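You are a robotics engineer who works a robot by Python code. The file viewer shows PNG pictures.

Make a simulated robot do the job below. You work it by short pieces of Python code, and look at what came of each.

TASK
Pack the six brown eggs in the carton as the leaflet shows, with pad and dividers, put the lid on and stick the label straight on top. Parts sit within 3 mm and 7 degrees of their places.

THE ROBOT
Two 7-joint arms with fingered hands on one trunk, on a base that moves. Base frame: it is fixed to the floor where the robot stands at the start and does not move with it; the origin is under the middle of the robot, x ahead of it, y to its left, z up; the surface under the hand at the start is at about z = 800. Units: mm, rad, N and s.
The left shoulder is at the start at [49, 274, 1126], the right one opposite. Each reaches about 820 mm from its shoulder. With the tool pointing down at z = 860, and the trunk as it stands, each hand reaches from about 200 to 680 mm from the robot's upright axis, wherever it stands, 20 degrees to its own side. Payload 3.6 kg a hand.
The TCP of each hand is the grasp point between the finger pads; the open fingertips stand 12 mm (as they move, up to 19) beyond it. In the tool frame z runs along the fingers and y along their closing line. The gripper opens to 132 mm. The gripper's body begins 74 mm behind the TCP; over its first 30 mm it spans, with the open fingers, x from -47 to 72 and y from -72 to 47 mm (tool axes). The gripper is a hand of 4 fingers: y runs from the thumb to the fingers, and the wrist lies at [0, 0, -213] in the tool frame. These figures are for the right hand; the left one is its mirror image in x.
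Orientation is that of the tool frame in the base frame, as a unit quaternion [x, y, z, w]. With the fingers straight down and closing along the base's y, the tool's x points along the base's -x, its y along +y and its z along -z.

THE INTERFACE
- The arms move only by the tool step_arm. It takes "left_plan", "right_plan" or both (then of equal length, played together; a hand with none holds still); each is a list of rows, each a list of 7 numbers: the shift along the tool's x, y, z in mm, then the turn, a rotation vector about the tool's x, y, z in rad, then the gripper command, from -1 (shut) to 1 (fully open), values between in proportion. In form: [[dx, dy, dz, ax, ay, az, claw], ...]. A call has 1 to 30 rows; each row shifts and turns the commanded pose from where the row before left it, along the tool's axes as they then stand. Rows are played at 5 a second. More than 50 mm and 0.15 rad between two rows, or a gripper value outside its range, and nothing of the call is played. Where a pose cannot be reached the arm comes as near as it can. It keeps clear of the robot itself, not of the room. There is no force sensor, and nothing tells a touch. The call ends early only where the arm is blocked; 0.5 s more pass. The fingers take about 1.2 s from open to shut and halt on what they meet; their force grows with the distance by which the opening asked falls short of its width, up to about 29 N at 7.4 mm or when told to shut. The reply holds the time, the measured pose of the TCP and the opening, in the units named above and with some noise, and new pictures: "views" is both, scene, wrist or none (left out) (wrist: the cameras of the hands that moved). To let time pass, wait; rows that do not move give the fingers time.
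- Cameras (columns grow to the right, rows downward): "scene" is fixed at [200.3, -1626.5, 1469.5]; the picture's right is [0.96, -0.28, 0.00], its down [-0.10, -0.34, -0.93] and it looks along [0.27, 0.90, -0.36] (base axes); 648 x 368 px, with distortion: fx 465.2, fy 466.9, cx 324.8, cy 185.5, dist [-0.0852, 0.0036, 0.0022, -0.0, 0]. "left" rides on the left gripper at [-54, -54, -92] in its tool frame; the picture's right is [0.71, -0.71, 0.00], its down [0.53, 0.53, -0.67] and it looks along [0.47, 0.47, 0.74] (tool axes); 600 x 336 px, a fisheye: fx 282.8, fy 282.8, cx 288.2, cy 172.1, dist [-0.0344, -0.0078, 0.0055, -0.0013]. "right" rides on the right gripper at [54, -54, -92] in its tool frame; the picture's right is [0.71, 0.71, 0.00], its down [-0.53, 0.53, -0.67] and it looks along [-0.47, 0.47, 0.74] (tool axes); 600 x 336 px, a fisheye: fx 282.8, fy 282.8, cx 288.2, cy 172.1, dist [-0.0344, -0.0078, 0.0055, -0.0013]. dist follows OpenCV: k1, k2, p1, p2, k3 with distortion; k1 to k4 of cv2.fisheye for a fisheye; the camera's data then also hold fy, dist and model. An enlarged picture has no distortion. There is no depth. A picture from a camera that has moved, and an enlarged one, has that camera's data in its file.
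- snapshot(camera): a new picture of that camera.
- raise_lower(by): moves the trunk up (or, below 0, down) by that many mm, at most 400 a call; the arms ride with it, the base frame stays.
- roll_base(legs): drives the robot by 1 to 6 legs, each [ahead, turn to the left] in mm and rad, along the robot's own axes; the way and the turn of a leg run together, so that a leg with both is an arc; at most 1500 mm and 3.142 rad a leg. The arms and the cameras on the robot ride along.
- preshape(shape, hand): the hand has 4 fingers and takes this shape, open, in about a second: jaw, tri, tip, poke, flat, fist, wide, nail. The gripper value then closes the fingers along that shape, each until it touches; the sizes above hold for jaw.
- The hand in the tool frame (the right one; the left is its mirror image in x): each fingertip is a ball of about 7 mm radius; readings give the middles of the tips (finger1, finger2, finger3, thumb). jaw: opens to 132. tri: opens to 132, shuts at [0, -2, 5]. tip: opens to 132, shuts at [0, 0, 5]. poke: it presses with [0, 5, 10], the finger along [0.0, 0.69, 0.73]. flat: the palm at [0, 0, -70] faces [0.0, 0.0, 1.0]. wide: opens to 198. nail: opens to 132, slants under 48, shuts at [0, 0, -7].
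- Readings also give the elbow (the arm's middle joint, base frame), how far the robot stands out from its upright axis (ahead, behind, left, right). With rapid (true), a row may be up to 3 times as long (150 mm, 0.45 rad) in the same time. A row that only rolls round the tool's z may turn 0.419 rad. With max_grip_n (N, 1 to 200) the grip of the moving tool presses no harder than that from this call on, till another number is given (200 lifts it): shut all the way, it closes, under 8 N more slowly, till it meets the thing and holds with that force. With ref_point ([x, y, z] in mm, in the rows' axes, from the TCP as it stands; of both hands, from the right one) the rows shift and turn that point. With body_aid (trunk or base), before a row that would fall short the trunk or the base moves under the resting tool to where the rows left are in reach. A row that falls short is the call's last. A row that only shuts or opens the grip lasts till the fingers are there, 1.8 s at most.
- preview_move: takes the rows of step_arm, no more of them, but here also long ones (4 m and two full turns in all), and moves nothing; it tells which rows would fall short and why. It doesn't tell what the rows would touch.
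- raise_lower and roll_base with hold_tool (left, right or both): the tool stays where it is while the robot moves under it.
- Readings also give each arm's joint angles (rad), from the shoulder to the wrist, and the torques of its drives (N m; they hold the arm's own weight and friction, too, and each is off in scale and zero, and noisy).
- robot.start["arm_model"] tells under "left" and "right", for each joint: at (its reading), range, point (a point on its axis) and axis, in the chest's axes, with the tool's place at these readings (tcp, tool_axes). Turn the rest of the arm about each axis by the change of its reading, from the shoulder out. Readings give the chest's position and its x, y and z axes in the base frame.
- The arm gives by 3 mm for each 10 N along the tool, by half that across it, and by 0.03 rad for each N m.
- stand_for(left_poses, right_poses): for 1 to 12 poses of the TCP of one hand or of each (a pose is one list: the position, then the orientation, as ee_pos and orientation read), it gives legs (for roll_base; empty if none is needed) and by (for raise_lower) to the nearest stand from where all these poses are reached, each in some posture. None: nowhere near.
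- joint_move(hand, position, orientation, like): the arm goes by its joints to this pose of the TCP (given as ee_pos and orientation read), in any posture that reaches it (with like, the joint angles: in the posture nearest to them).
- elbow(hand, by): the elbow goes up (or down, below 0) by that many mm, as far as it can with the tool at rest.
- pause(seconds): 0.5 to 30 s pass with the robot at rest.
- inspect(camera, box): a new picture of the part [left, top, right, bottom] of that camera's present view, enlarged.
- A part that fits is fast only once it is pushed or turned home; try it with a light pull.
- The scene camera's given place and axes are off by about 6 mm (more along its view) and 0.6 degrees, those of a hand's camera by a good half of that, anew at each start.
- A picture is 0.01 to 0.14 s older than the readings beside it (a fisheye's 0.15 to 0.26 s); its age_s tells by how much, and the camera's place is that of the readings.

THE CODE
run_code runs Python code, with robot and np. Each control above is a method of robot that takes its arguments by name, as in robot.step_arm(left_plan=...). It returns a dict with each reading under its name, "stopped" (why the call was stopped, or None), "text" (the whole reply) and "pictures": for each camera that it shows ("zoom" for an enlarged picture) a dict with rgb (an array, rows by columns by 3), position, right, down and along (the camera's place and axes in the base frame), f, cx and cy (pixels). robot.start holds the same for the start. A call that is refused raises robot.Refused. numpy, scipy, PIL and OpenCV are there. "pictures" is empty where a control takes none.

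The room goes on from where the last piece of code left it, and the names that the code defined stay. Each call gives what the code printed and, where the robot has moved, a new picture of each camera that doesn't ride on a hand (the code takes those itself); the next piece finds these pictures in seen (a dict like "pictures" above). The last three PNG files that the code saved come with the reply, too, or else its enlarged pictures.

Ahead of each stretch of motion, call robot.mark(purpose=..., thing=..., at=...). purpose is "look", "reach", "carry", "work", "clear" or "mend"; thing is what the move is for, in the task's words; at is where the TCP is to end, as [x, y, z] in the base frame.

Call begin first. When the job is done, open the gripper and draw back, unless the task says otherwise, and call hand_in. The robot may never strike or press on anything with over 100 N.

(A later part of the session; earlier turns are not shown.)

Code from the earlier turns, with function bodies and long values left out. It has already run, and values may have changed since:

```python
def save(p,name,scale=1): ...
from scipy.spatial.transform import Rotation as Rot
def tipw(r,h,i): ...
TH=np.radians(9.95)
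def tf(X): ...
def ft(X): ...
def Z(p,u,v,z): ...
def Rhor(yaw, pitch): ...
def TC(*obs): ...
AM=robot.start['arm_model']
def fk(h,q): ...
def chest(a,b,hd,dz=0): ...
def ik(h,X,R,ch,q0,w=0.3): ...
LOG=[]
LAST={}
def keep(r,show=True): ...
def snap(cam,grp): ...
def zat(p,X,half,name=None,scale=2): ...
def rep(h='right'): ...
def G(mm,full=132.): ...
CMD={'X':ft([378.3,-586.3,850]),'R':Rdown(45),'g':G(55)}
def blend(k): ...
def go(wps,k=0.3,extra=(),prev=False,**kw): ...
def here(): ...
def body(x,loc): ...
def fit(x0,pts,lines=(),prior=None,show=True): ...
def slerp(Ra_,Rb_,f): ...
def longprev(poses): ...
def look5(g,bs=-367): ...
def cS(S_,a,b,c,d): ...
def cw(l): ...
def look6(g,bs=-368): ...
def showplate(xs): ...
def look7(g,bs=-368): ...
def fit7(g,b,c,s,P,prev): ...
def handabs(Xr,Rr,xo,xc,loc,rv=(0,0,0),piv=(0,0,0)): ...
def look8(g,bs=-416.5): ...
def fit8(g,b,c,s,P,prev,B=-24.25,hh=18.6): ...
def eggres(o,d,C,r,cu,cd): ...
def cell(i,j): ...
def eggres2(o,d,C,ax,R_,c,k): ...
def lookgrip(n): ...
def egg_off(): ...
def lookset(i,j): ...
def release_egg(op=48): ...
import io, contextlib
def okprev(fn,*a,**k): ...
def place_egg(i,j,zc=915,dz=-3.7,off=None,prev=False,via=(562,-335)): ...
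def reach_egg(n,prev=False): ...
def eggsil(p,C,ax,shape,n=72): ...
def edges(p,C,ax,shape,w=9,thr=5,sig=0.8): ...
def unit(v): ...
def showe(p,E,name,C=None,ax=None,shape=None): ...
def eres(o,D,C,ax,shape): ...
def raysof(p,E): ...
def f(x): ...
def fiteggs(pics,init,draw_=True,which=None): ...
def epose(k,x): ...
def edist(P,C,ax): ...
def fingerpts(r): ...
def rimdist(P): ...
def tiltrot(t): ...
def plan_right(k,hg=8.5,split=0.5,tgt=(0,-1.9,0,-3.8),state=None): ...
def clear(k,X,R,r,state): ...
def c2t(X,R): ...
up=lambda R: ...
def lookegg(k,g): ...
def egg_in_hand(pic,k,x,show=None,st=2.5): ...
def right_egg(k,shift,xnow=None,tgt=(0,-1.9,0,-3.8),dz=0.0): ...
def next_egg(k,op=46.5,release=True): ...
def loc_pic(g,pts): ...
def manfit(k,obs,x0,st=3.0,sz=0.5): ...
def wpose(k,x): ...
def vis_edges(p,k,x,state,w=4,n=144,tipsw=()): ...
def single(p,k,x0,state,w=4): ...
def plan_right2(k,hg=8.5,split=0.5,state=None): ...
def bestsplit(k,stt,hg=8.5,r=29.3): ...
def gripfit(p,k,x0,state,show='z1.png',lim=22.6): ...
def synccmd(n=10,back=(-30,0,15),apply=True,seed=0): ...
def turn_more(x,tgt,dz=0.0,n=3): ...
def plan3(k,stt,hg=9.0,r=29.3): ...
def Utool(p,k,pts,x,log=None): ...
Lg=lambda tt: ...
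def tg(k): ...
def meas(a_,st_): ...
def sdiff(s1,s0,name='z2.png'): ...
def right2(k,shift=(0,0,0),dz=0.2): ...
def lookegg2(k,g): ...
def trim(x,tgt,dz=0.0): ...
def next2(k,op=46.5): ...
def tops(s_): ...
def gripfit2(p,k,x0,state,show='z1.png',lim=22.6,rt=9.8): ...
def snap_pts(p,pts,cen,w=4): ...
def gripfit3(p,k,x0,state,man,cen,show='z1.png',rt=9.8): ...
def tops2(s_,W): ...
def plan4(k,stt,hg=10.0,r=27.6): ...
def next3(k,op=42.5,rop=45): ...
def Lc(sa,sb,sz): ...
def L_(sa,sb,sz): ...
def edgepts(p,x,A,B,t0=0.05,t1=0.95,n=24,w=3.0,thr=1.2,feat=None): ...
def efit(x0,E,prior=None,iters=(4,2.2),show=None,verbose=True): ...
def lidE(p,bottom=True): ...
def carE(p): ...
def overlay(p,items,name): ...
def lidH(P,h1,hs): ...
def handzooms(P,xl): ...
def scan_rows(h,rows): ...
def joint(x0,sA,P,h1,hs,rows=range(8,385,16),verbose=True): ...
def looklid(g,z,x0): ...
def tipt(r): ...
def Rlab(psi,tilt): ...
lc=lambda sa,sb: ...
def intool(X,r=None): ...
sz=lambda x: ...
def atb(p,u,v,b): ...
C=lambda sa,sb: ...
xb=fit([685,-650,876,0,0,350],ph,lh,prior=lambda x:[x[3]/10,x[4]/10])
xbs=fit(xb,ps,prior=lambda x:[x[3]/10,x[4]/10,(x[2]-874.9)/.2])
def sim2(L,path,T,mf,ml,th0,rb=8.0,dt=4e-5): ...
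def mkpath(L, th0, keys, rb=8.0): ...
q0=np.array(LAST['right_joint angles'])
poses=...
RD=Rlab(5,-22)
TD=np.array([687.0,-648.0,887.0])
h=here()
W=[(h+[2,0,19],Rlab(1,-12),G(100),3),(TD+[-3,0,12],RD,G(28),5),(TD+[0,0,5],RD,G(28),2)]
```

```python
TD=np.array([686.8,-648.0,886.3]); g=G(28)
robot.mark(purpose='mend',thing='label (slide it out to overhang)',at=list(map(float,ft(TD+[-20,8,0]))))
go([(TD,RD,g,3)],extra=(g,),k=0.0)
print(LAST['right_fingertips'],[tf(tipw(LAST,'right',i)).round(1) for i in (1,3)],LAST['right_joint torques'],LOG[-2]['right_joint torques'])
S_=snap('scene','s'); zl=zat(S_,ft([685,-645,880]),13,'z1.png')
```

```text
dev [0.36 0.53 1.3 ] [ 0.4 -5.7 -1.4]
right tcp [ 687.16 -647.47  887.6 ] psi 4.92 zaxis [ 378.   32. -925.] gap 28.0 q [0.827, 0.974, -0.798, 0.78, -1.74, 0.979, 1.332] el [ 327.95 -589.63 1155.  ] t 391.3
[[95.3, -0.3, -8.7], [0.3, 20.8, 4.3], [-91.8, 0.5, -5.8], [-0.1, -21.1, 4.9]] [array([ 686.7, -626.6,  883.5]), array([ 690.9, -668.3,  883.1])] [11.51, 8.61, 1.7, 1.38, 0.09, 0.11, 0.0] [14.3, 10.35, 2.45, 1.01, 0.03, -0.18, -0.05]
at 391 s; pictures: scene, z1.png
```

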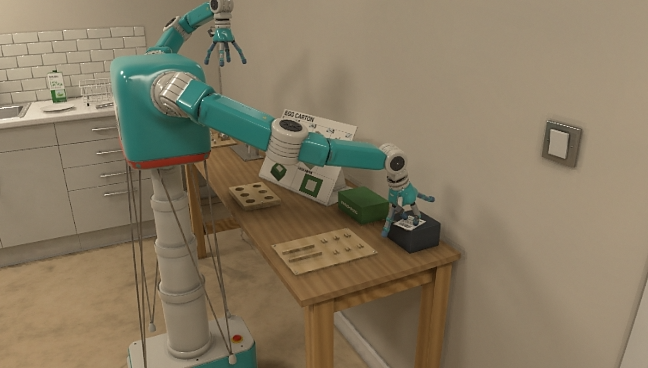

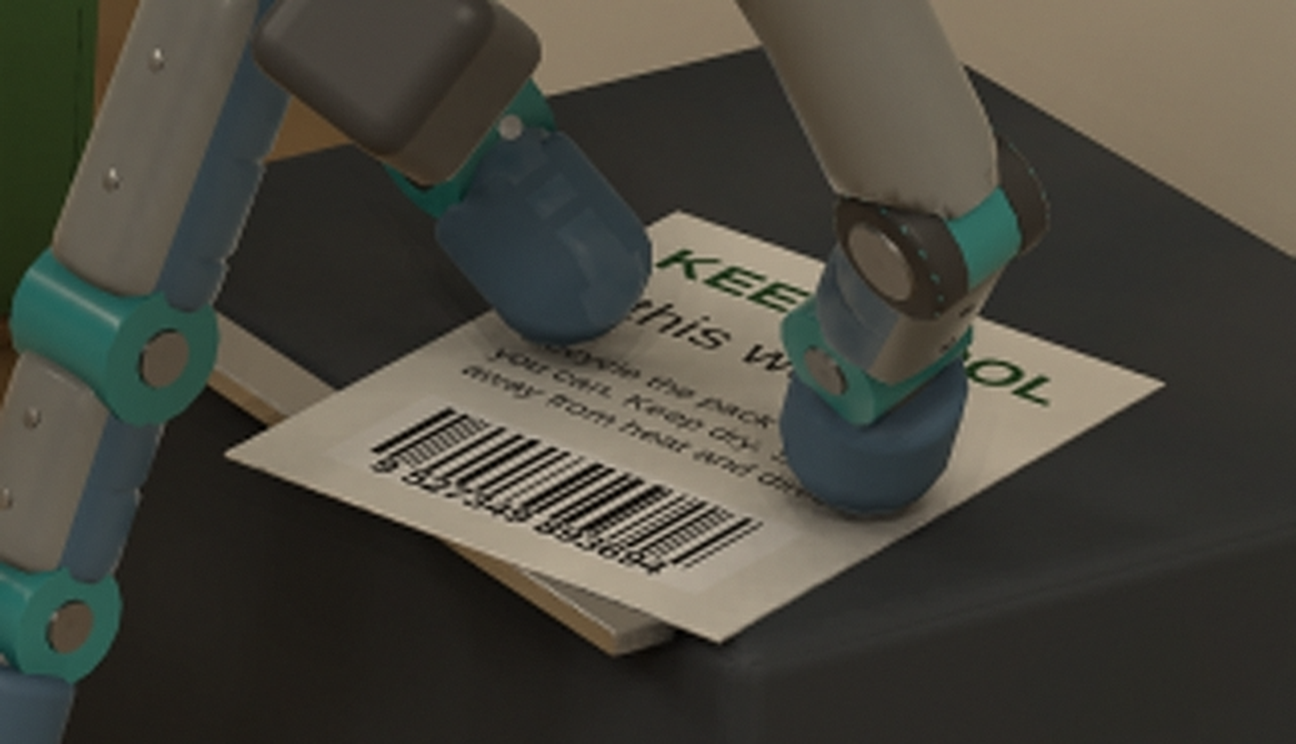

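```python
go([(TD+[-20,8,0.3],Rlab(3,-22),g,4)],extra=(g,g),k=0.0)
print(LAST['right_fingertips'],[tf(tipw(LAST,'right',i)).round(1) for i in (1,3)],LAST['right_joint torques'])
S_=snap('scene','s'); zl=zat(S_,ft([675,-645,880]),14,'z1.png')
P=snap('right','lab9'); hl=zat(P,ft([666,-641,878]),140,'z2.png')
```

```text
dev [-0.45  0.65  1.8 ] [-4.  -9.   2.1]
right tcp [ 666.35 -639.35  888.4 ] psi 3.12 zaxis [ 382.   17. -924.] gap 26.7 q [0.75, 1.058, -0.806, 0.986, -1.782, 0.96, 1.501] el [ 306.95 -614.99 1157.4 ] t 392.7
[[95.3, -0.3, -8.7], [-0.8, 20.4, 5.1], [-91.8, 0.5, -5.8], [-0.1, -21.1, 4.9]] [array([ 667.9, -618.9,  883.9]), array([ 669.5, -660.3,  884. ])] [9.85, 8.81, 2.13, 0.39, 0.24, 0.66, -0.09]
at 393 s; pictures: scene, z1.png, z2.png
```

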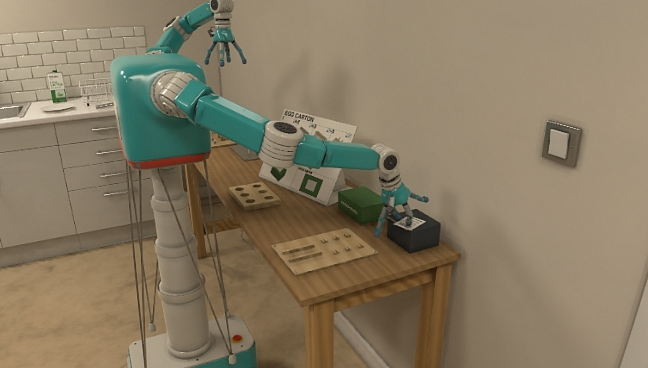

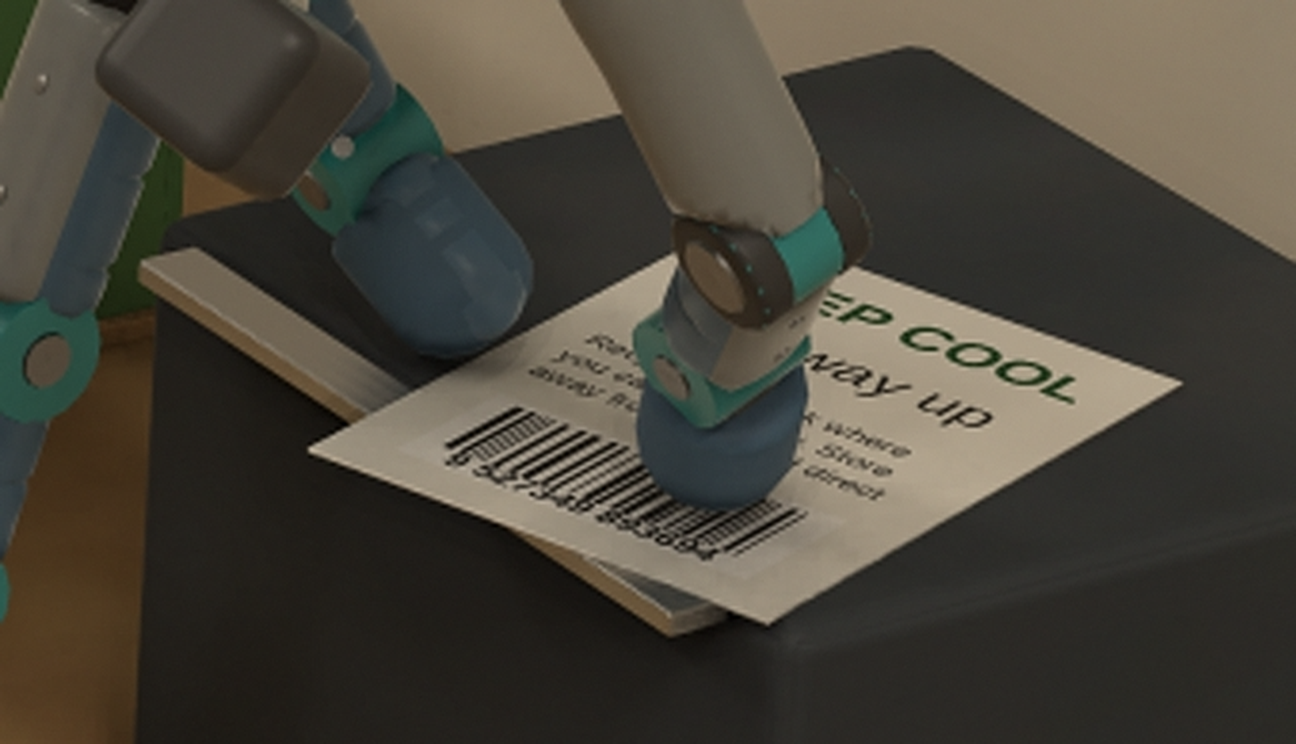

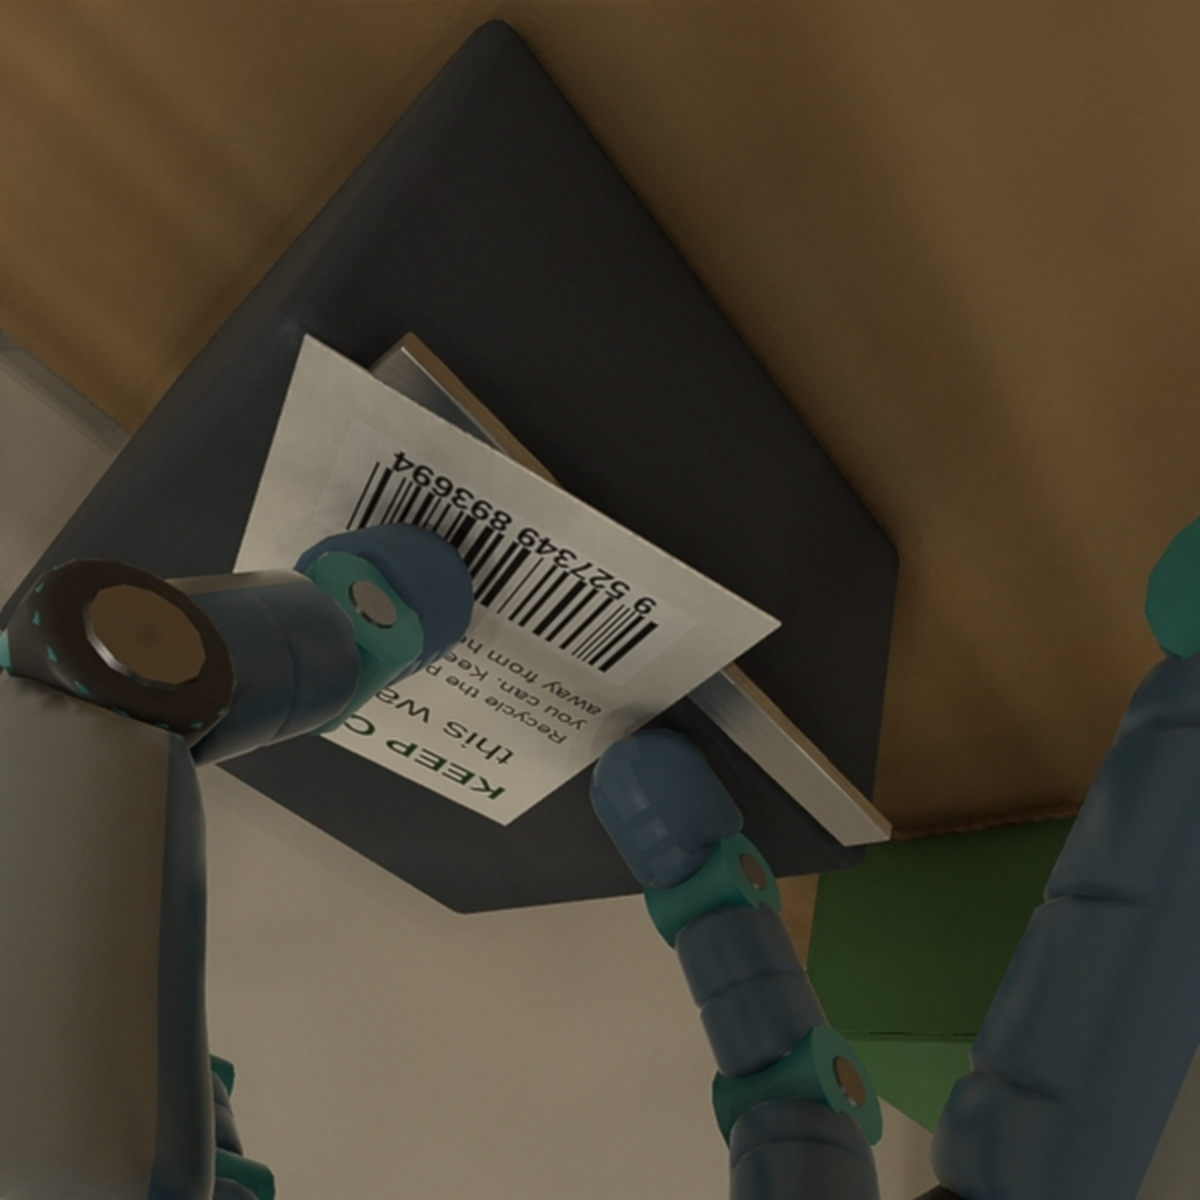

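```python
ps=[(zl,307,451,C(-1,1)),(zl,1184,383,C(1,-1)),(zl,769,625,C(-1,-1))]
for p,u,v,l in ps: print(tf(Z(p,u,v,874.9)).round(1))
print([tf(body(xbs,l)).round(1) for *_,l in ps])
ph=[(hl,305,334,C(-1,-1)),(hl,782,624,C(-1,1)),(hl,505,825,C(1,1))]
xb2=fit(xb,ph,prior=lambda x:[x[3]/5,x[4]/5])
print('bar',[tf(Z(hl,u,v,xb2[2]-.3)).round(1) for u,v in [(404,348),(890,838),(846,846),(724,673)]])
z1=zat(P,body(xb2,C(-1,1)),25,'z1.png')
z2=zat(P,body(xb2,(-40,-22,0)),30,'z2.png')
z3=zat(S_,body(xbs,(-40,-22,0)),6,'z3.png')
```

```text
[ 639.5 -634.3  874.9]
[ 735.7 -663.9  874.9]
[ 659.1 -691.5  874.9]
[array([ 640.1, -634. ,  874.7]), array([ 735.4, -664.1,  875.1]), array([ 659.9, -690.6,  874.7])]
fit [ 687.77 -649.2   876.34    0.58   -2.14  331.56] 
 res [-0.1 -0.   0.   0.3  0.2 -0.4  0.1 -0.4] 
 sd [0.34 0.24 0.38 4.39 4.49 4.68]
bar [array([ 652. , -683.6,  876. ]), array([ 651.2, -585.1,  876. ]), array([ 658.8, -584.5,  876. ]), array([ 651.8, -628.8,  876. ])]
at 393 s; pictures: z1.png, z2.png, z3.png
```

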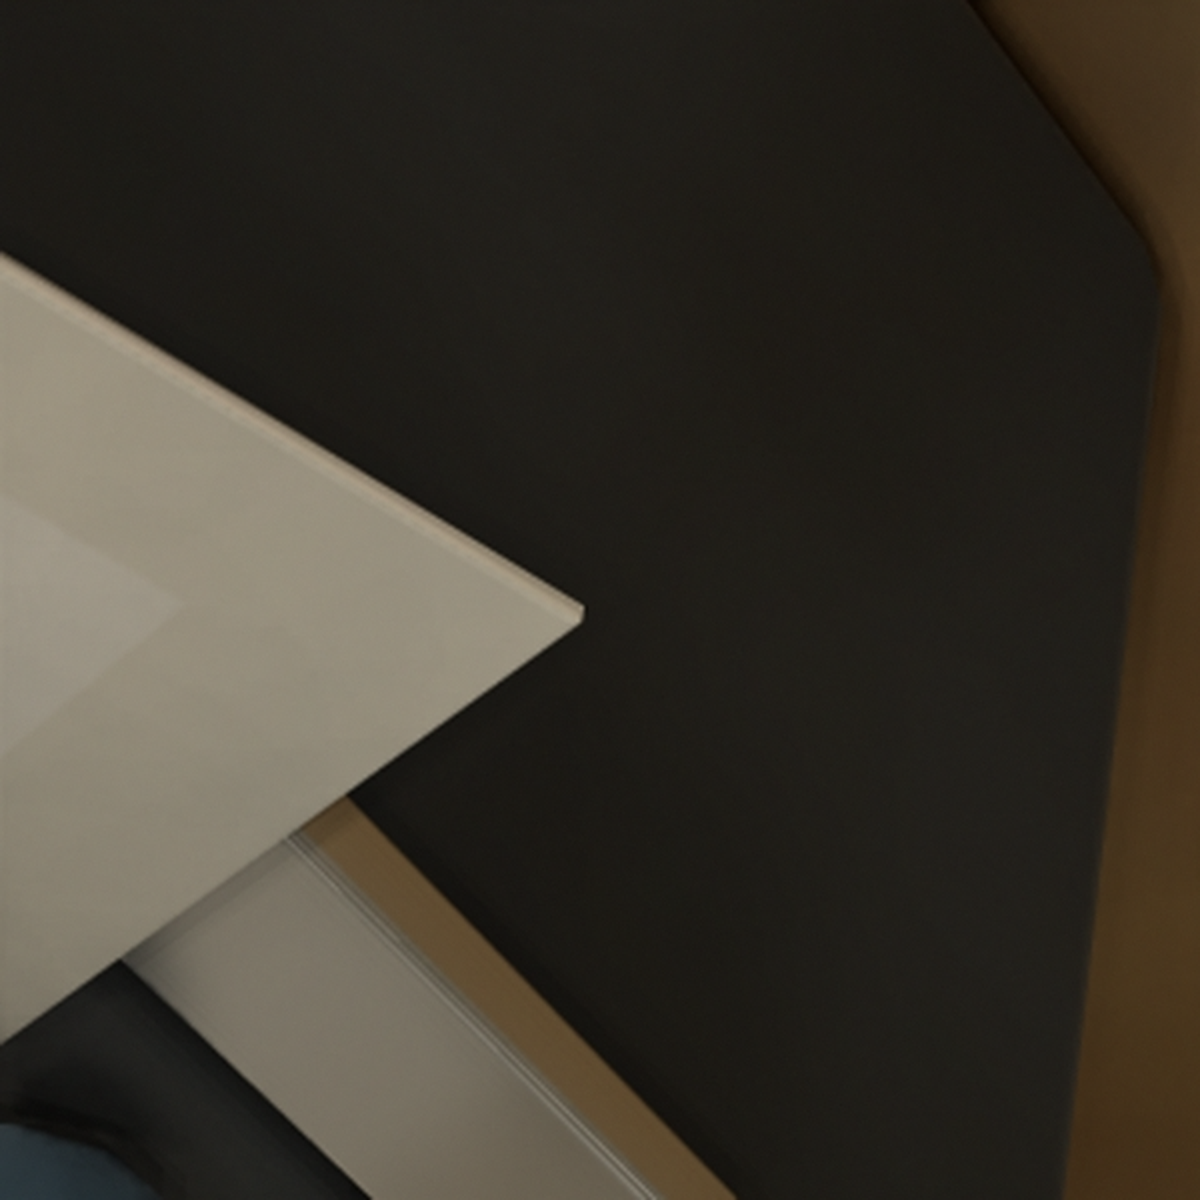

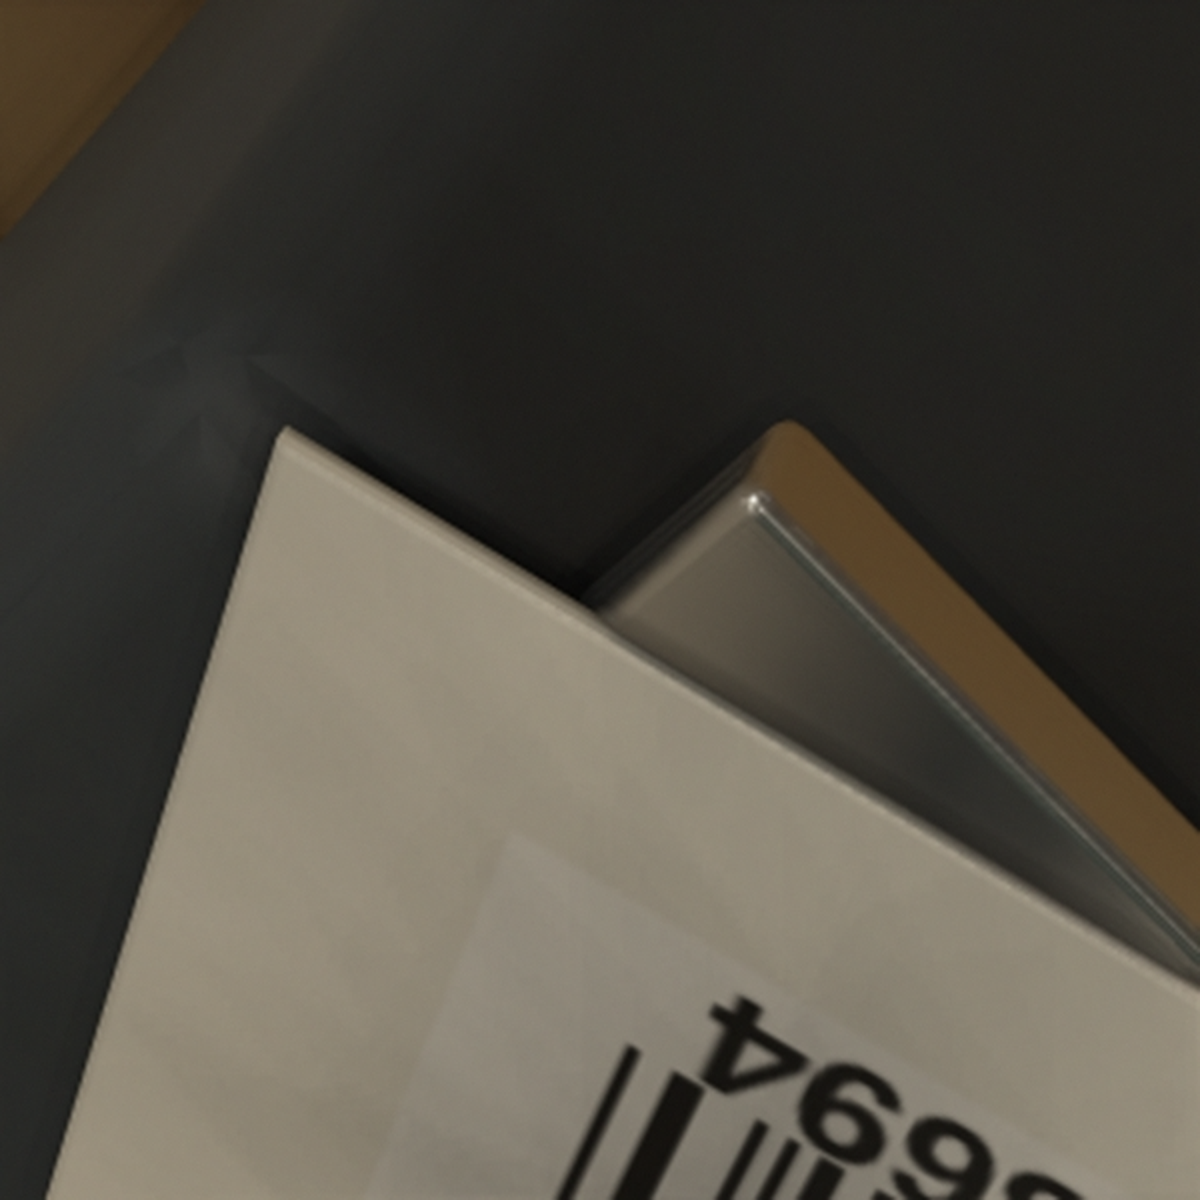

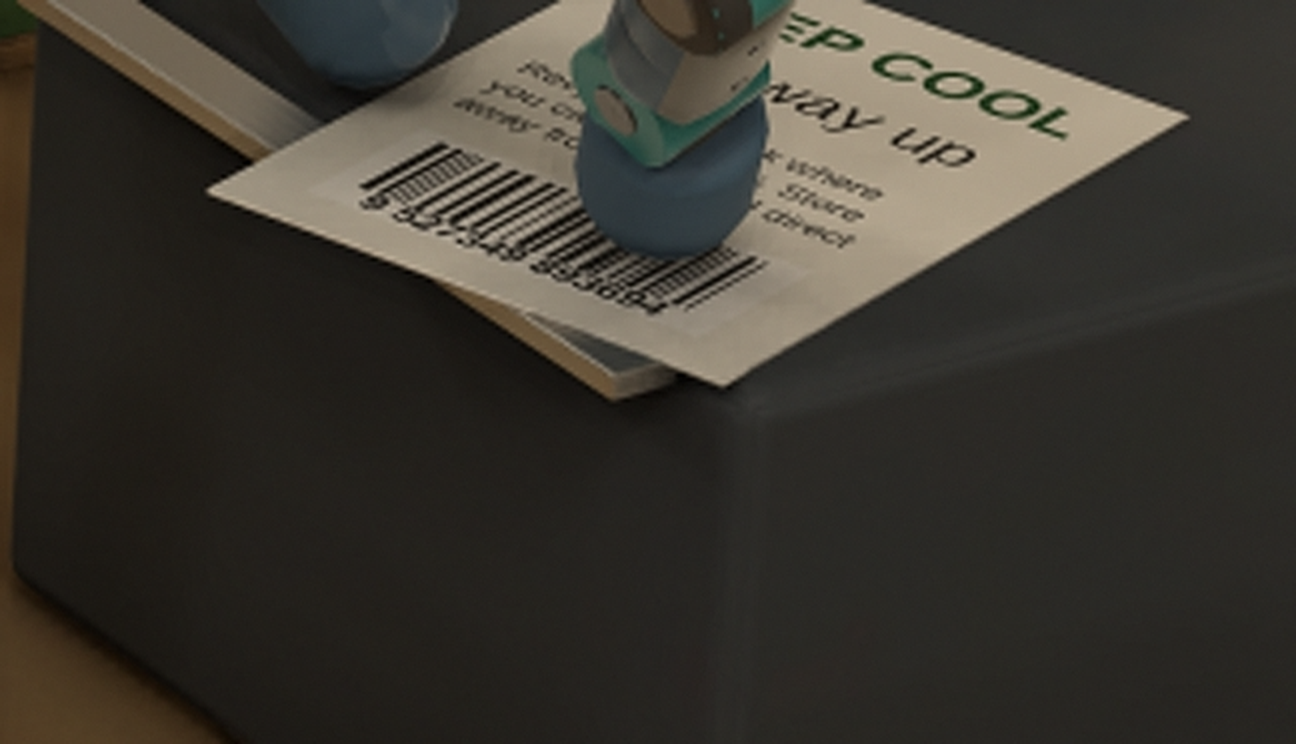

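```python
print('mid axle',intool(TC((hl,146,637),(zl,712,272))[0]).round(1),'distal axle',intool(TC((hl,372,603),(zl,675,378))[0]).round(1), LAST['right_fingertips'][3])
def Rlabel(yaw,th):  # label axes: x to far edge, z printed face; far edge lowered by th
    return Rot.from_rotvec([0,0,TH+np.radians(yaw)])*Rot.from_rotvec([0,np.radians(th),0])
M0=Rot.from_matrix(np.array([[0,-1,0],[0,0,-1],[1,0,0]],float).T)
def Rpinch(yaw,th,gam): return Rlabel(yaw,th)*Rot.from_rotvec([0,0,np.radians(gam)])*M0
print((Rpinch(0,10,0)*Rhor(0,10).inv()).magnitude())
RP=Rpinch(19.2,25,-30); print(tf(RP.as_matrix().T).round(2))
def handpts(gap):
    r=7+gap/2; m=33+gap*0.29; pts=[]
    for d in([0,1,0],[0,-1,0]):
        d=np.array(d,float); K=[d*r+[0,0,5],d*m+[0,0,-32],d*30+[0,0,-85]]
        for a_,b_ in zip(K,K[1:]): pts+=[(a_+(b_-a_)*t,9) for t in np.linspace(0,1,6)]
    for d in([1,0,0],[-1,0,0]):
        d=np.array(d,float); K=[d*93+[0,0,-7],d*72+[0,0,-45],d*30+[0,0,-85]]
        for a_,b_ in zip(K,K[1:]): pts+=[(a_+(b_-a_)*t,10) for t in np.linspace(0,1,6)]
    pts+=[(np.array([0,0,-z],float),50) for z in(110,160,213)]+[(np.array([58,-58,-98.]),24)]
    return pts
BOX={'disp':([659,-691,799],[770,-572,876]),'bar':([650,-685,872],[659,-584,876.5]),'lid':([628.5,-471,799],[738,-313,864]),'board':([318,-650,799],[578,-472,826]),'wall':([797,-2000,0],[900,2000,2000]),'table':([287,-760,700],[797,500,800])}
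def clear(X,R,gap,skip=()):
    out={}
    H=handpts(gap); Pw=np.array([X+tf(R.apply(p)) for p,_ in H]); rr=np.array([r for _,r in H])
    for k,(lo,hi) in BOX.items():
        if k in skip: continue
        d=np.linalg.norm(np.maximum(0,np.maximum(np.array(lo)-Pw,Pw-np.array(hi))),axis=1)-rr; out[k]=int(d.min())
    return out
zt=tf(RP.apply([0,0,1])); fh=np.r_[zt[:2]/np.linalg.norm(zt[:2]),0]
Tp=np.array([641.5,-637,877.5]); Tpre=Tp-28*fh
W=[(here()+[-4,0,16],CMD['R'],g,2),(np.array([632,-636,915.]),slerp(CMD['R'],RP,0.45),g,6),(Tpre,RP,g,8)]
seq=go(W,prev=True)
for X,R,gg in seq: print(tf(X).round(0),clear(tf(X),R,28))
print(clear(Tp,RP,28))
longprev([(Tpre,RP),(Tp,RP),(Tp+[-25,5,32],RP),(np.array([625,-650,877]),RP),(np.array([640,-540,930]),Rpinch(55,28,-30)),(np.array([683,-420,900]),Rpinch(91,28,-30)),(np.array([683,-400,922]),Rpinch(91,50,-30))])
```

```text
mid axle [  6.5 -49.4 -34.3] distal axle [  4.8 -32.2  -9.9] [-0.1, -21.1, 4.9]
1.7554167342883506e-16
[[-0.14 -0.97  0.21]
 [-0.4  -0.14 -0.91]
 [ 0.91 -0.21 -0.37]]
rows 16 max step 8.4 max turn 0.171
right hand would fall short: row 11, 12, 13, 14, 15, 16 (row 11: joint 5 at its end (1 is at the shoulder); short by 3.0 mm and 0.087 rad; another posture of the arm reaches the last pose; with body_aid the robot looks for a place from which the rows are in reach)
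right fingertips at the last pose, as now bent (base frame): [[708.0, -608.0, 900.0], [711.0, -519.0, 857.0], [706.0, -424.0, 860.0], [726.0, -511.0, 894.0]]
[ 665. -640.  895.] {'disp': 5, 'bar': 6, 'lid': 133, 'board': 30, 'wall': 38, 'table': 56}
[ 663. -640.  903.] {'disp': 12, 'bar': 12, 'lid': 136, 'board': 38, 'wall': 40, 'table': 64}
[ 659. -640.  906.] {'disp': 15, 'bar': 15, 'lid': 136, 'board': 40, 'wall': 44, 'table': 66}
[ 654. -639.  909.] {'disp': 17, 'bar': 16, 'lid': 134, 'board': 42, 'wall': 52, 'table': 68}
[ 648. -638.  912.] {'disp': 20, 'bar': 17, 'lid': 132, 'board': 46, 'wall': 61, 'table': 70}
[ 642. -637.  913.] {'disp': 24, 'bar': 18, 'lid': 130, 'board': 52, 'wall': 73, 'table': 72}
[ 636. -637.  915.] {'disp': 28, 'bar': 21, 'lid': 131, 'board': 61, 'wall': 85, 'table': 76}
[ 632. -636.  915.] {'disp': 31, 'bar': 23, 'lid': 122, 'board': 69, 'wall': 96, 'table': 80}
[ 629. -635.  914.] {'disp': 32, 'bar': 24, 'lid': 112, 'board': 72, 'wall': 106, 'table': 83}
[ 626. -635.  910.] {'disp': 33, 'bar': 25, 'lid': 99, 'board': 64, 'wall': 117, 'table': 82}
[ 623. -634.  905.] {'disp': 34, 'bar': 25, 'lid': 86, 'board': 54, 'wall': 128, 'table': 75}
[ 620. -633.  898.] {'disp': 32, 'bar': 26, 'lid': 74, 'board': 44, 'wall': 139, 'table': 68}
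[ 618. -632.  892.] {'disp': 30, 'bar': 27, 'lid': 65, 'board': 35, 'wall': 148, 'table': 61}
[ 616. -631.  886.] {'disp': 30, 'bar': 24, 'lid': 59, 'board': 27, 'wall': 156, 'table': 53}
[ 615. -631.  881.] {'disp': 28, 'bar': 21, 'lid': 58, 'board': 20, 'wall': 160, 'table': 46}
[ 614. -631.  878.] {'disp': 27, 'bar': 20, 'lid': 58, 'board': 16, 'wall': 160, 'table': 42}
{'disp': 10, 'bar': 9, 'lid': 64, 'board': 22, 'wall': 133, 'table': 42}
right hand would fall short: row 1, 2, 3, 4, 5 (row 1: joint 5 at its end (1 is at the shoulder); short by 21.0 mm and 0.663 rad; another posture of the arm reaches the last pose; with body_aid the robot looks for a place from which the rows are in reach)
right fingertips at the last pose, as now bent (base frame): [[825.0, -296.0, 964.0], [746.0, -288.0, 905.0], [655.0, -266.0, 890.0], [740.0, -257.0, 931.0]]
at 393 s; pictures: scene
```

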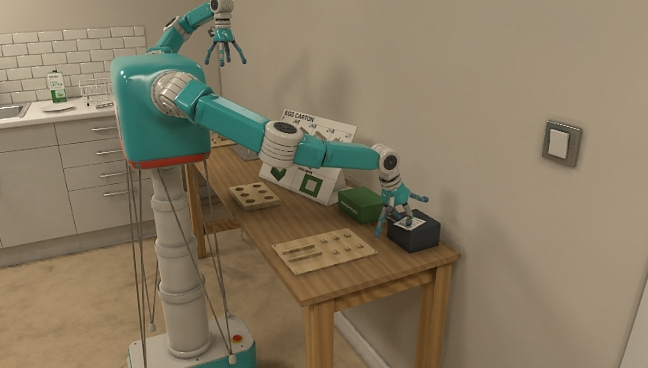

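```python
def swivels(X,R,dz,qs,n=14):
    """walk the null space; list (elbow z, q)"""
    c,Rc_=chest(96,-94,0,dz); Xc=Rc_.T@(ft(X)-c); Rt=Rc_.T@R.as_matrix(); out=[]
    q1,e,el=ik('right',ft(X),R,(c,Rc_),qs)
    if e>2: return []
    for sgn in(1,-1):
        q=q1.copy(); prev=None
        for k in range(60):
            for it in range(4):
                p,Rq,pts,axs=fk('right',q); e=np.r_[(Xc-p)/300,Rot.from_matrix(Rt@Rq.T).as_rotvec()]
                J=np.vstack([np.cross(axs,p-pts).T/300,axs.T]); q=q+np.linalg.pinv(J)@e
            N=np.linalg.svd(J)[2][-1]; N=N*(np.sign(N@prev) if prev is not None else sgn); prev=N
            rg=np.array(AM['right']['range'])
            if (q<rg[:,0]).any() or (q>rg[:,1]).any(): break
            out.append((sgn*k,tf(Rc_@pts[3]+c),q.copy())); q=q+0.08*N
    return sorted(out,key=lambda o:o[0])
for dz in (150,50,-30):
    for nm,X,R,qs in [('pinch',Tp,RP,[0.05,.7,.03,1.4,-1.9,.4,-.4]),('place',[683,-420,900],Rpinch(91,28,-30),[1,1,-1,1,-1,1,0])]:
        o=swivels(X,R,dz,np.array(qs,float)); print('dz',dz,nm,len(o))
        for k,el,q in o[::max(1,len(o)//6)]: print('   ',el.round(0),q.round(2))
print([ (round(r['t']),r['right_elbow']) for r in LOG[-3:]])
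```

```text
dz 150 pinch 47
    [ 412. -341. 1097.] [ 1.18 -0.01  2.23  1.49 -2.85  1.17 -2.16]
    [ 369. -327. 1043.] [ 0.95 -0.13  1.86  1.49 -2.71  1.07 -1.88]
    [ 319. -336.  998.] [ 0.7  -0.15  1.47  1.5  -2.61  0.95 -1.61]
    [ 268. -366.  966.] [ 0.46 -0.08  1.09  1.49 -2.54  0.81 -1.32]
    [ 220. -413.  951.] [ 0.27  0.07  0.74  1.48 -2.52  0.65 -1.  ]
    [ 190. -461.  953.] [ 0.16  0.24  0.49  1.48 -2.57  0.53 -0.67]
    [ 171. -512.  969.] [ 0.09  0.43  0.25  1.47 -2.72  0.42 -0.25]
dz 150 place 81
    [ 411. -535. 1217.] [ 1.36  0.84 -2.53  1.    1.19  1.04 -2.78]
    [ 368. -581. 1185.] [ 1.11  1.   -1.85  1.01  0.54  0.81 -2.55]
    [ 332. -595. 1137.] [ 0.82  0.99 -1.22  1.01 -0.14  0.76 -2.19]
    [ 305. -578. 1080.] [ 0.6   0.84 -0.6   1.   -0.84  0.89 -1.86]
    [ 299. -528. 1029.] [ 0.51  0.57 -0.01  0.99 -1.46  1.17 -1.71]
    [ 325. -449. 1010.] [ 0.61  0.25  0.65  1.   -2.09  1.52 -1.79]
    [ 373. -389. 1043.] [ 0.87  0.07  1.32  1.01 -2.72  1.76 -2.05]
dz 50 pinch 37
    [ 365. -315.  942.] [ 0.92 -0.17  1.58  1.77 -2.85  1.2  -1.51]
    [ 321. -338.  899.] [ 0.69 -0.14  1.27  1.77 -2.78  1.12 -1.26]
    [ 275. -377.  869.] [ 0.47 -0.04  0.97  1.77 -2.73  1.03 -0.99]
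    [ 230. -430.  856.] [ 0.29  0.13  0.7   1.76 -2.7   0.92 -0.7 ]
    [ 199. -480.  861.] [ 0.18  0.3   0.5   1.75 -2.71  0.82 -0.44]
    [ 173. -538.  884.] [ 0.1   0.52  0.29  1.74 -2.76  0.72 -0.1 ]
    [ 161. -589.  920.] [ 0.05  0.74  0.1   1.74 -2.85  0.64  0.26]
dz 50 place 85
    [ 395. -559. 1208.] [ 1.65  1.03 -2.56  1.29  1.08  0.93 -2.73]
    [ 349. -612. 1159.] [ 1.3   1.22 -1.86  1.3   0.43  0.7  -2.39]
    [ 316. -629. 1098.] [ 0.91  1.21 -1.19  1.3  -0.24  0.67 -1.94]
    [ 293. -614. 1020.] [ 0.6   1.01 -0.54  1.29 -0.93  0.86 -1.55]
    [ 296. -547.  942.] [ 0.51  0.63  0.07  1.28 -1.55  1.25 -1.39]
    [ 340. -436.  919.] [ 0.67  0.21  0.71  1.29 -2.17  1.72 -1.53]
    [ 399. -358.  975.] [ 1.01  0.    1.37  1.3  -2.83  1.99 -1.9 ]
dz -30 pinch 34
    [ 316. -378.  813.] [ 0.62 -0.01  1.02  1.91 -2.86  1.26 -0.93]
    [ 276. -424.  794.] [ 0.45  0.13  0.8   1.9  -2.8   1.19 -0.69]
    [ 239. -477.  792.] [ 0.31  0.3   0.6   1.89 -2.75  1.1  -0.44]
    [ 206. -533.  808.] [ 0.21  0.5   0.43  1.89 -2.72  1.   -0.18]
    [ 187. -574.  833.] [ 0.14  0.67  0.3   1.88 -2.72  0.92  0.03]
    [ 172. -619.  875.] [ 0.09  0.88  0.15  1.88 -2.74  0.83  0.31]
    [ 167. -651.  923.] [ 0.08  1.08 -0.01  1.88 -2.8   0.75  0.6 ]
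dz -30 place 78
    [ 366. -575. 1182.] [ 1.85  1.16 -2.55  1.42  0.91  0.85 -2.56]
    [ 330. -622. 1129.] [ 1.49  1.34 -1.91  1.43  0.33  0.67 -2.2 ]
    [ 308. -641. 1071.] [ 1.08  1.35 -1.27  1.43 -0.24  0.66 -1.79]
    [ 295. -637.  996.] [ 0.72  1.18 -0.63  1.42 -0.83  0.82 -1.41]
    [ 300. -590.  910.] [ 0.57  0.84 -0.07  1.41 -1.38  1.16 -1.21]
    [ 340. -484.  858.] [ 0.67  0.4   0.49  1.41 -1.93  1.65 -1.25]
[(390, [427.6, -526.9, 1158.6]), (391, [424.9, -524.1, 1155.0]), (393, [408.6, -552.7, 1157.4])]
at 393 s; pictures: none, as the robot has not moved
```

```python
def handpts(gap):
    r=7+gap/2; m=42+gap*0.25; pts=[]
    for d in([0,1,0],[0,-1,0]):
        d=np.array(d,float); K=[d*r+[0,0,5],d*m+[0,0,-33],d*32+[0,0,-85]]
        for a_,b_ in zip(K,K[1:]): pts+=[(a_+(b_-a_)*t,9) for t in np.linspace(0,1,6)]
    for d in([1,0,0],[-1,0,0]):
        d=np.array(d,float); K=[d*93+[0,0,-7],d*72+[0,0,-45],d*30+[0,0,-85]]
        for a_,b_ in zip(K,K[1:]): pts+=[(a_+(b_-a_)*t,10) for t in np.linspace(0,1,6)]
    pts+=[(np.array([0,0,-z],float),50) for z in(110,160,213)]+[(np.array([58,-58,-98.]),24)]
    return pts
chN=(np.array(LAST['chest position']),np.array(LAST['chest axes']).T)
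def fkw(q):
    p,Rq,pts,axs=fk('right',q); return tf(chN[1]@p+chN[0]),Rot.from_matrix(chN[1]@Rq),tf(chN[1]@pts[3]+chN[0])
print(fkw(np.array(LAST['right_joint angles']))[0],tf(LAST['right_ee_pos']))
TA=np.array([640,-640,930.]); RA=slerp(CMD['R'],RP,0.2); TB=Tp-40*fh+[0,0,22]
qA,e,_=ik('right',ft(TA),RA,chN,LAST['right_joint angles'],w=0.0); print(qA,e)
qB,e,el=ik('right',ft(TB),RP,chN,[0.2,0.25,0.55,1.6,-2.5,0.65,-0.75],w=0.0); print(qB,e,el)
for t in np.linspace(0,1,11):
    X,R,el=fkw(qA+(qB-qA)*t); print(X.round(0),el.round(0),clear(X,R,28))
```

```text
[ 666.1  -641.1   890.55] [ 666.35 -639.35  888.4 ]
[ 0.68  1.26 -0.87  1.4  -2.03  0.9   1.63] 4.57839234176987e-13
[ 0.08  0.14  0.56  1.65 -2.6   0.66 -0.72] 6.347597676354623e-13 [ 162.71 -434.76  944.56]
[ 640. -640.  930.] [ 263. -651. 1189.] {'disp': 40, 'bar': 36, 'lid': 136, 'board': 65, 'wall': 71, 'table': 88}
[ 666. -583.  929.] [ 270. -638. 1158.] {'disp': 34, 'bar': 36, 'lid': 95, 'board': 59, 'wall': 59, 'table': 82}
[ 685. -536.  935.] [ 272. -623. 1126.] {'disp': 22, 'bar': 15, 'lid': 68, 'board': 77, 'wall': 58, 'table': 84}
[ 699. -502.  945.] [ 269. -606. 1095.] {'disp': 16, 'bar': 17, 'lid': 60, 'board': 104, 'wall': 62, 'table': 92}
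[ 707. -483.  957.] [ 263. -587. 1066.] {'disp': 30, 'bar': 42, 'lid': 68, 'board': 130, 'wall': 63, 'table': 105}
[ 711. -479.  967.] [ 253. -566. 1038.] {'disp': 44, 'bar': 61, 'lid': 76, 'board': 137, 'wall': 60, 'table': 120}
[ 709. -490.  972.] [ 240. -543. 1013.] {'disp': 56, 'bar': 71, 'lid': 74, 'board': 135, 'wall': 64, 'table': 132}
[ 699. -514.  969.] [ 224. -518.  990.] {'disp': 64, 'bar': 72, 'lid': 74, 'board': 124, 'wall': 75, 'table': 129}
[ 680. -548.  956.] [ 205. -492.  971.] {'disp': 49, 'bar': 53, 'lid': 85, 'board': 101, 'wall': 96, 'table': 113}
[ 648. -587.  933.] [ 184. -464.  956.] {'disp': 28, 'bar': 25, 'lid': 60, 'board': 66, 'wall': 127, 'table': 89}
[ 603. -628.  899.] [ 163. -435.  945.] {'disp': 50, 'bar': 42, 'lid': 60, 'board': 32, 'wall': 172, 'table': 58}
at 393 s; pictures: none, as the robot has not moved
```

```python
robot.mark(purpose='reach',thing='label (overhanging corner)',at=list(map(float,ft(Tp))))
R35=slerp(CMD['R'],RP,0.33)
W=[(here()+[-4,0,16],CMD['R'],g,2),(np.array([630,-637,915.]),R35,g,6)]
if okprev(go,W):
    go(W,k=0.3)
    r=keep(robot.elbow(hand='right',by=-200)); blend(1.0); rep()
    W=[(np.array([614,-631,893.]),slerp(R35,RP,0.7),g,6),(Tpre+[0,0,1],RP,g,4)]
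    seq=go(W,prev=True)
    for X,R,gg in seq[::2]: print(tf(X).round(0),clear(tf(X),R,28))
```

```text
dev [-0.04  0.27  1.4 ] [ 2.   1.2 -2.3]
right tcp [ 629.96 -636.73  916.4 ] psi 22.63 zaxis [ 537. -205. -818.] gap 27.4 q [0.604, 1.288, -0.89, 1.531, -2.285, 0.836, 1.691] el [ 245.96 -653.63 1184.5 ] t 394.8
right tcp [ 629.78 -635.99  913.9 ] psi 22.65 zaxis [ 537. -203. -819.] gap 27.4 q [0.326, 0.534, 0.257, 1.515, -2.803, 1.349, 0.897] el [ 243.57 -536.46 1006.4 ] t 396.7
rows 10 max step 5.4 max turn 0.163
right hand would fall short: row 5, 6, 7, 8, 9, 10 (row 5: joint 5 at its end (1 is at the shoulder); short by 5.0 mm and 0.14 rad; another posture of the arm reaches the last pose; with body_aid the robot looks for a place from which the rows are in reach)
right fingertips at the last pose, as now bent (base frame): [[708.0, -609.0, 903.0], [711.0, -520.0, 858.0], [706.0, -425.0, 861.0], [726.0, -511.0, 896.0]]
[ 627. -635.  912.] {'disp': 33, 'bar': 25, 'lid': 125, 'board': 59, 'wall': 95, 'table': 74}
[ 621. -633.  905.] {'disp': 37, 'bar': 28, 'lid': 102, 'board': 58, 'wall': 116, 'table': 76}
[ 615. -631.  897.] {'disp': 34, 'bar': 31, 'lid': 77, 'board': 40, 'wall': 139, 'table': 66}
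[ 614. -631.  889.] {'disp': 32, 'bar': 27, 'lid': 62, 'board': 25, 'wall': 153, 'table': 51}
[ 614. -631.  881.] {'disp': 29, 'bar': 22, 'lid': 58, 'board': 13, 'wall': 160, 'table': 39}
at 397 s; pictures: scene
```

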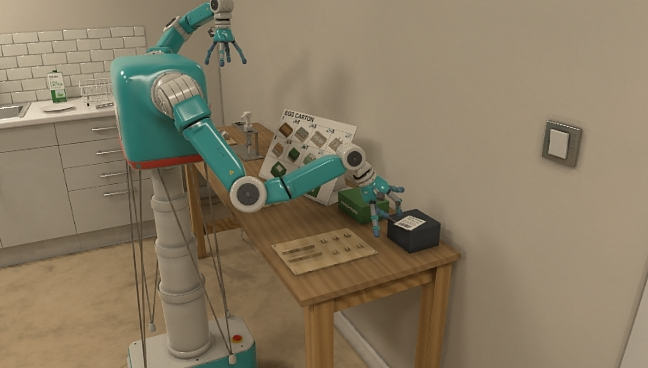

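```python
def pv(W):
    b=io.StringIO()
    with contextlib.redirect_stdout(b): seq=go(W,prev=True)
    t=b.getvalue(); return ('OK' if 'every row is in reach' in t else t.split('\n')[1][:130] if t.startswith('rows') else t[:130]),seq
for gam in (-30,-22,-15,-5):
    Rf=Rpinch(19.2,25,gam); zt=tf(Rf.apply([0,0,1])); f_=np.r_[zt[:2]/np.linalg.norm(zt[:2]),0]
    for bul in (0,15,30):
        Rm=Rot.from_rotvec([0,0,np.radians(bul)])*slerp(CMD['R'],Rf,0.5)
        W=[(np.array([615,-636,902.]),Rm,g,8),(Tp-28*f_,Rf,g,8),(Tp,Rf,g,3)]
        print(gam,bul,pv(W)[0])
```

```text
-30 0 right hand would fall short: row 9, 10, 11, 12, 13, 14 (row 9: joint 5 at its end (1 is at the shoulder); short by 4.0 mm and 0.08
-30 15 OK
-30 30 OK
-22 0 OK
-22 15 OK
-22 30 OK
-15 0 OK
-15 15 OK
-15 30 OK
-5 0 OK
-5 15 OK
-5 30 OK
at 397 s; pictures: scene
```

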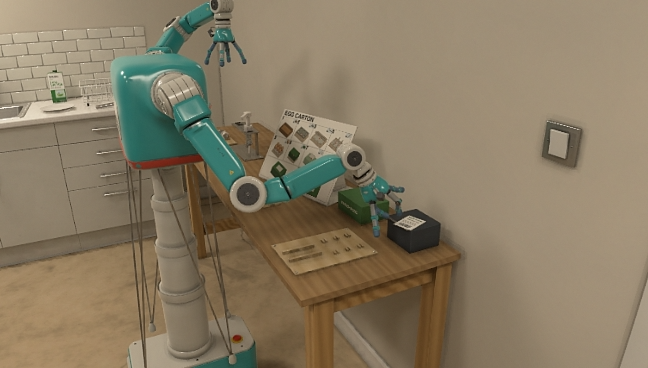

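```python
GAM=-24; RP=Rpinch(19.2,25,GAM); zt=tf(RP.apply([0,0,1])); fh=np.r_[zt[:2]/np.linalg.norm(zt[:2]),0]; nP=tf(RP.apply([0,-1,0]))
corner=np.array([638.8,-634.2,875.5]); ux=np.array([np.cos(np.radians(19.2)),np.sin(np.radians(19.2)),0]); uy=np.array([-ux[1],ux[0],0])
low=corner+3.0*ux-5.0*uy+[0,0,-7.3]; mid=low+nP*7.3/nP[2]; Tp=mid-5*zt; print(low,mid,Tp,nP,zt)
Rm=Rot.from_rotvec([0,0,np.radians(10)])*slerp(CMD['R'],RP,0.5)
W=[(np.array([615,-636,902.]),Rm,g,7),(Tp-22*fh,RP,G(22),7)]
ok,seq=pv(W); print(ok,pv(W+[(Tp,RP,G(22),3)])[0]); print(min(min(clear(tf(X),R,28).values()) for X,R,_ in seq),clear(Tp,RP,22))
if ok=='OK':
    go(W,extra=(G(22),G(22)),k=0.3)
    print(LAST['right_fingertips'],[tf(tipw(LAST,'right',i)).round(1) for i in range(4)])
    P=snap('right','lab10'); save(P,'z3.png',2); hl=zat(P,ft([650,-640,876]),110,'z1.png')
    S_=snap('scene','s'); zl=zat(S_,ft([650,-640,876]),18,'z2.png')
```

```text
[ 643.28 -637.94  868.2 ] [ 646.49 -636.82  875.5 ] [ 641.91 -636.26  877.43] [0.4  0.14 0.91] [ 0.92 -0.11 -0.39]
OK OK
10 {'disp': 7, 'bar': 6, 'lid': 62, 'board': 16, 'wall': 134, 'table': 38}
dev [-1.09 -0.3   0.77] [-4.8 -5.   6.8]
right tcp [ 618.98 -633.89  878.2 ] psi -249.64 zaxis [ 918. -107. -381.] gap 22.1 q [-0.003, 0.7, -0.016, 1.478, -2.648, 0.309, 0.038] el [ 139.57 -577.2  1008.5 ] t 400.2
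[[92.3, -0.3, -4.9], [-0.2, 17.9, 5.2], [-91.2, -0.6, -5.2], [-0.3, -17.5, 5.1]] [array([ 610.7, -724.1,  896.6]), array([ 616.7, -636.9,  859.9]), array([ 618.3, -543.6,  864.6]), array([ 630.6, -631.6,  892.1])]
at 400 s; pictures: scene, z3.png, z1.png, z2.png
```

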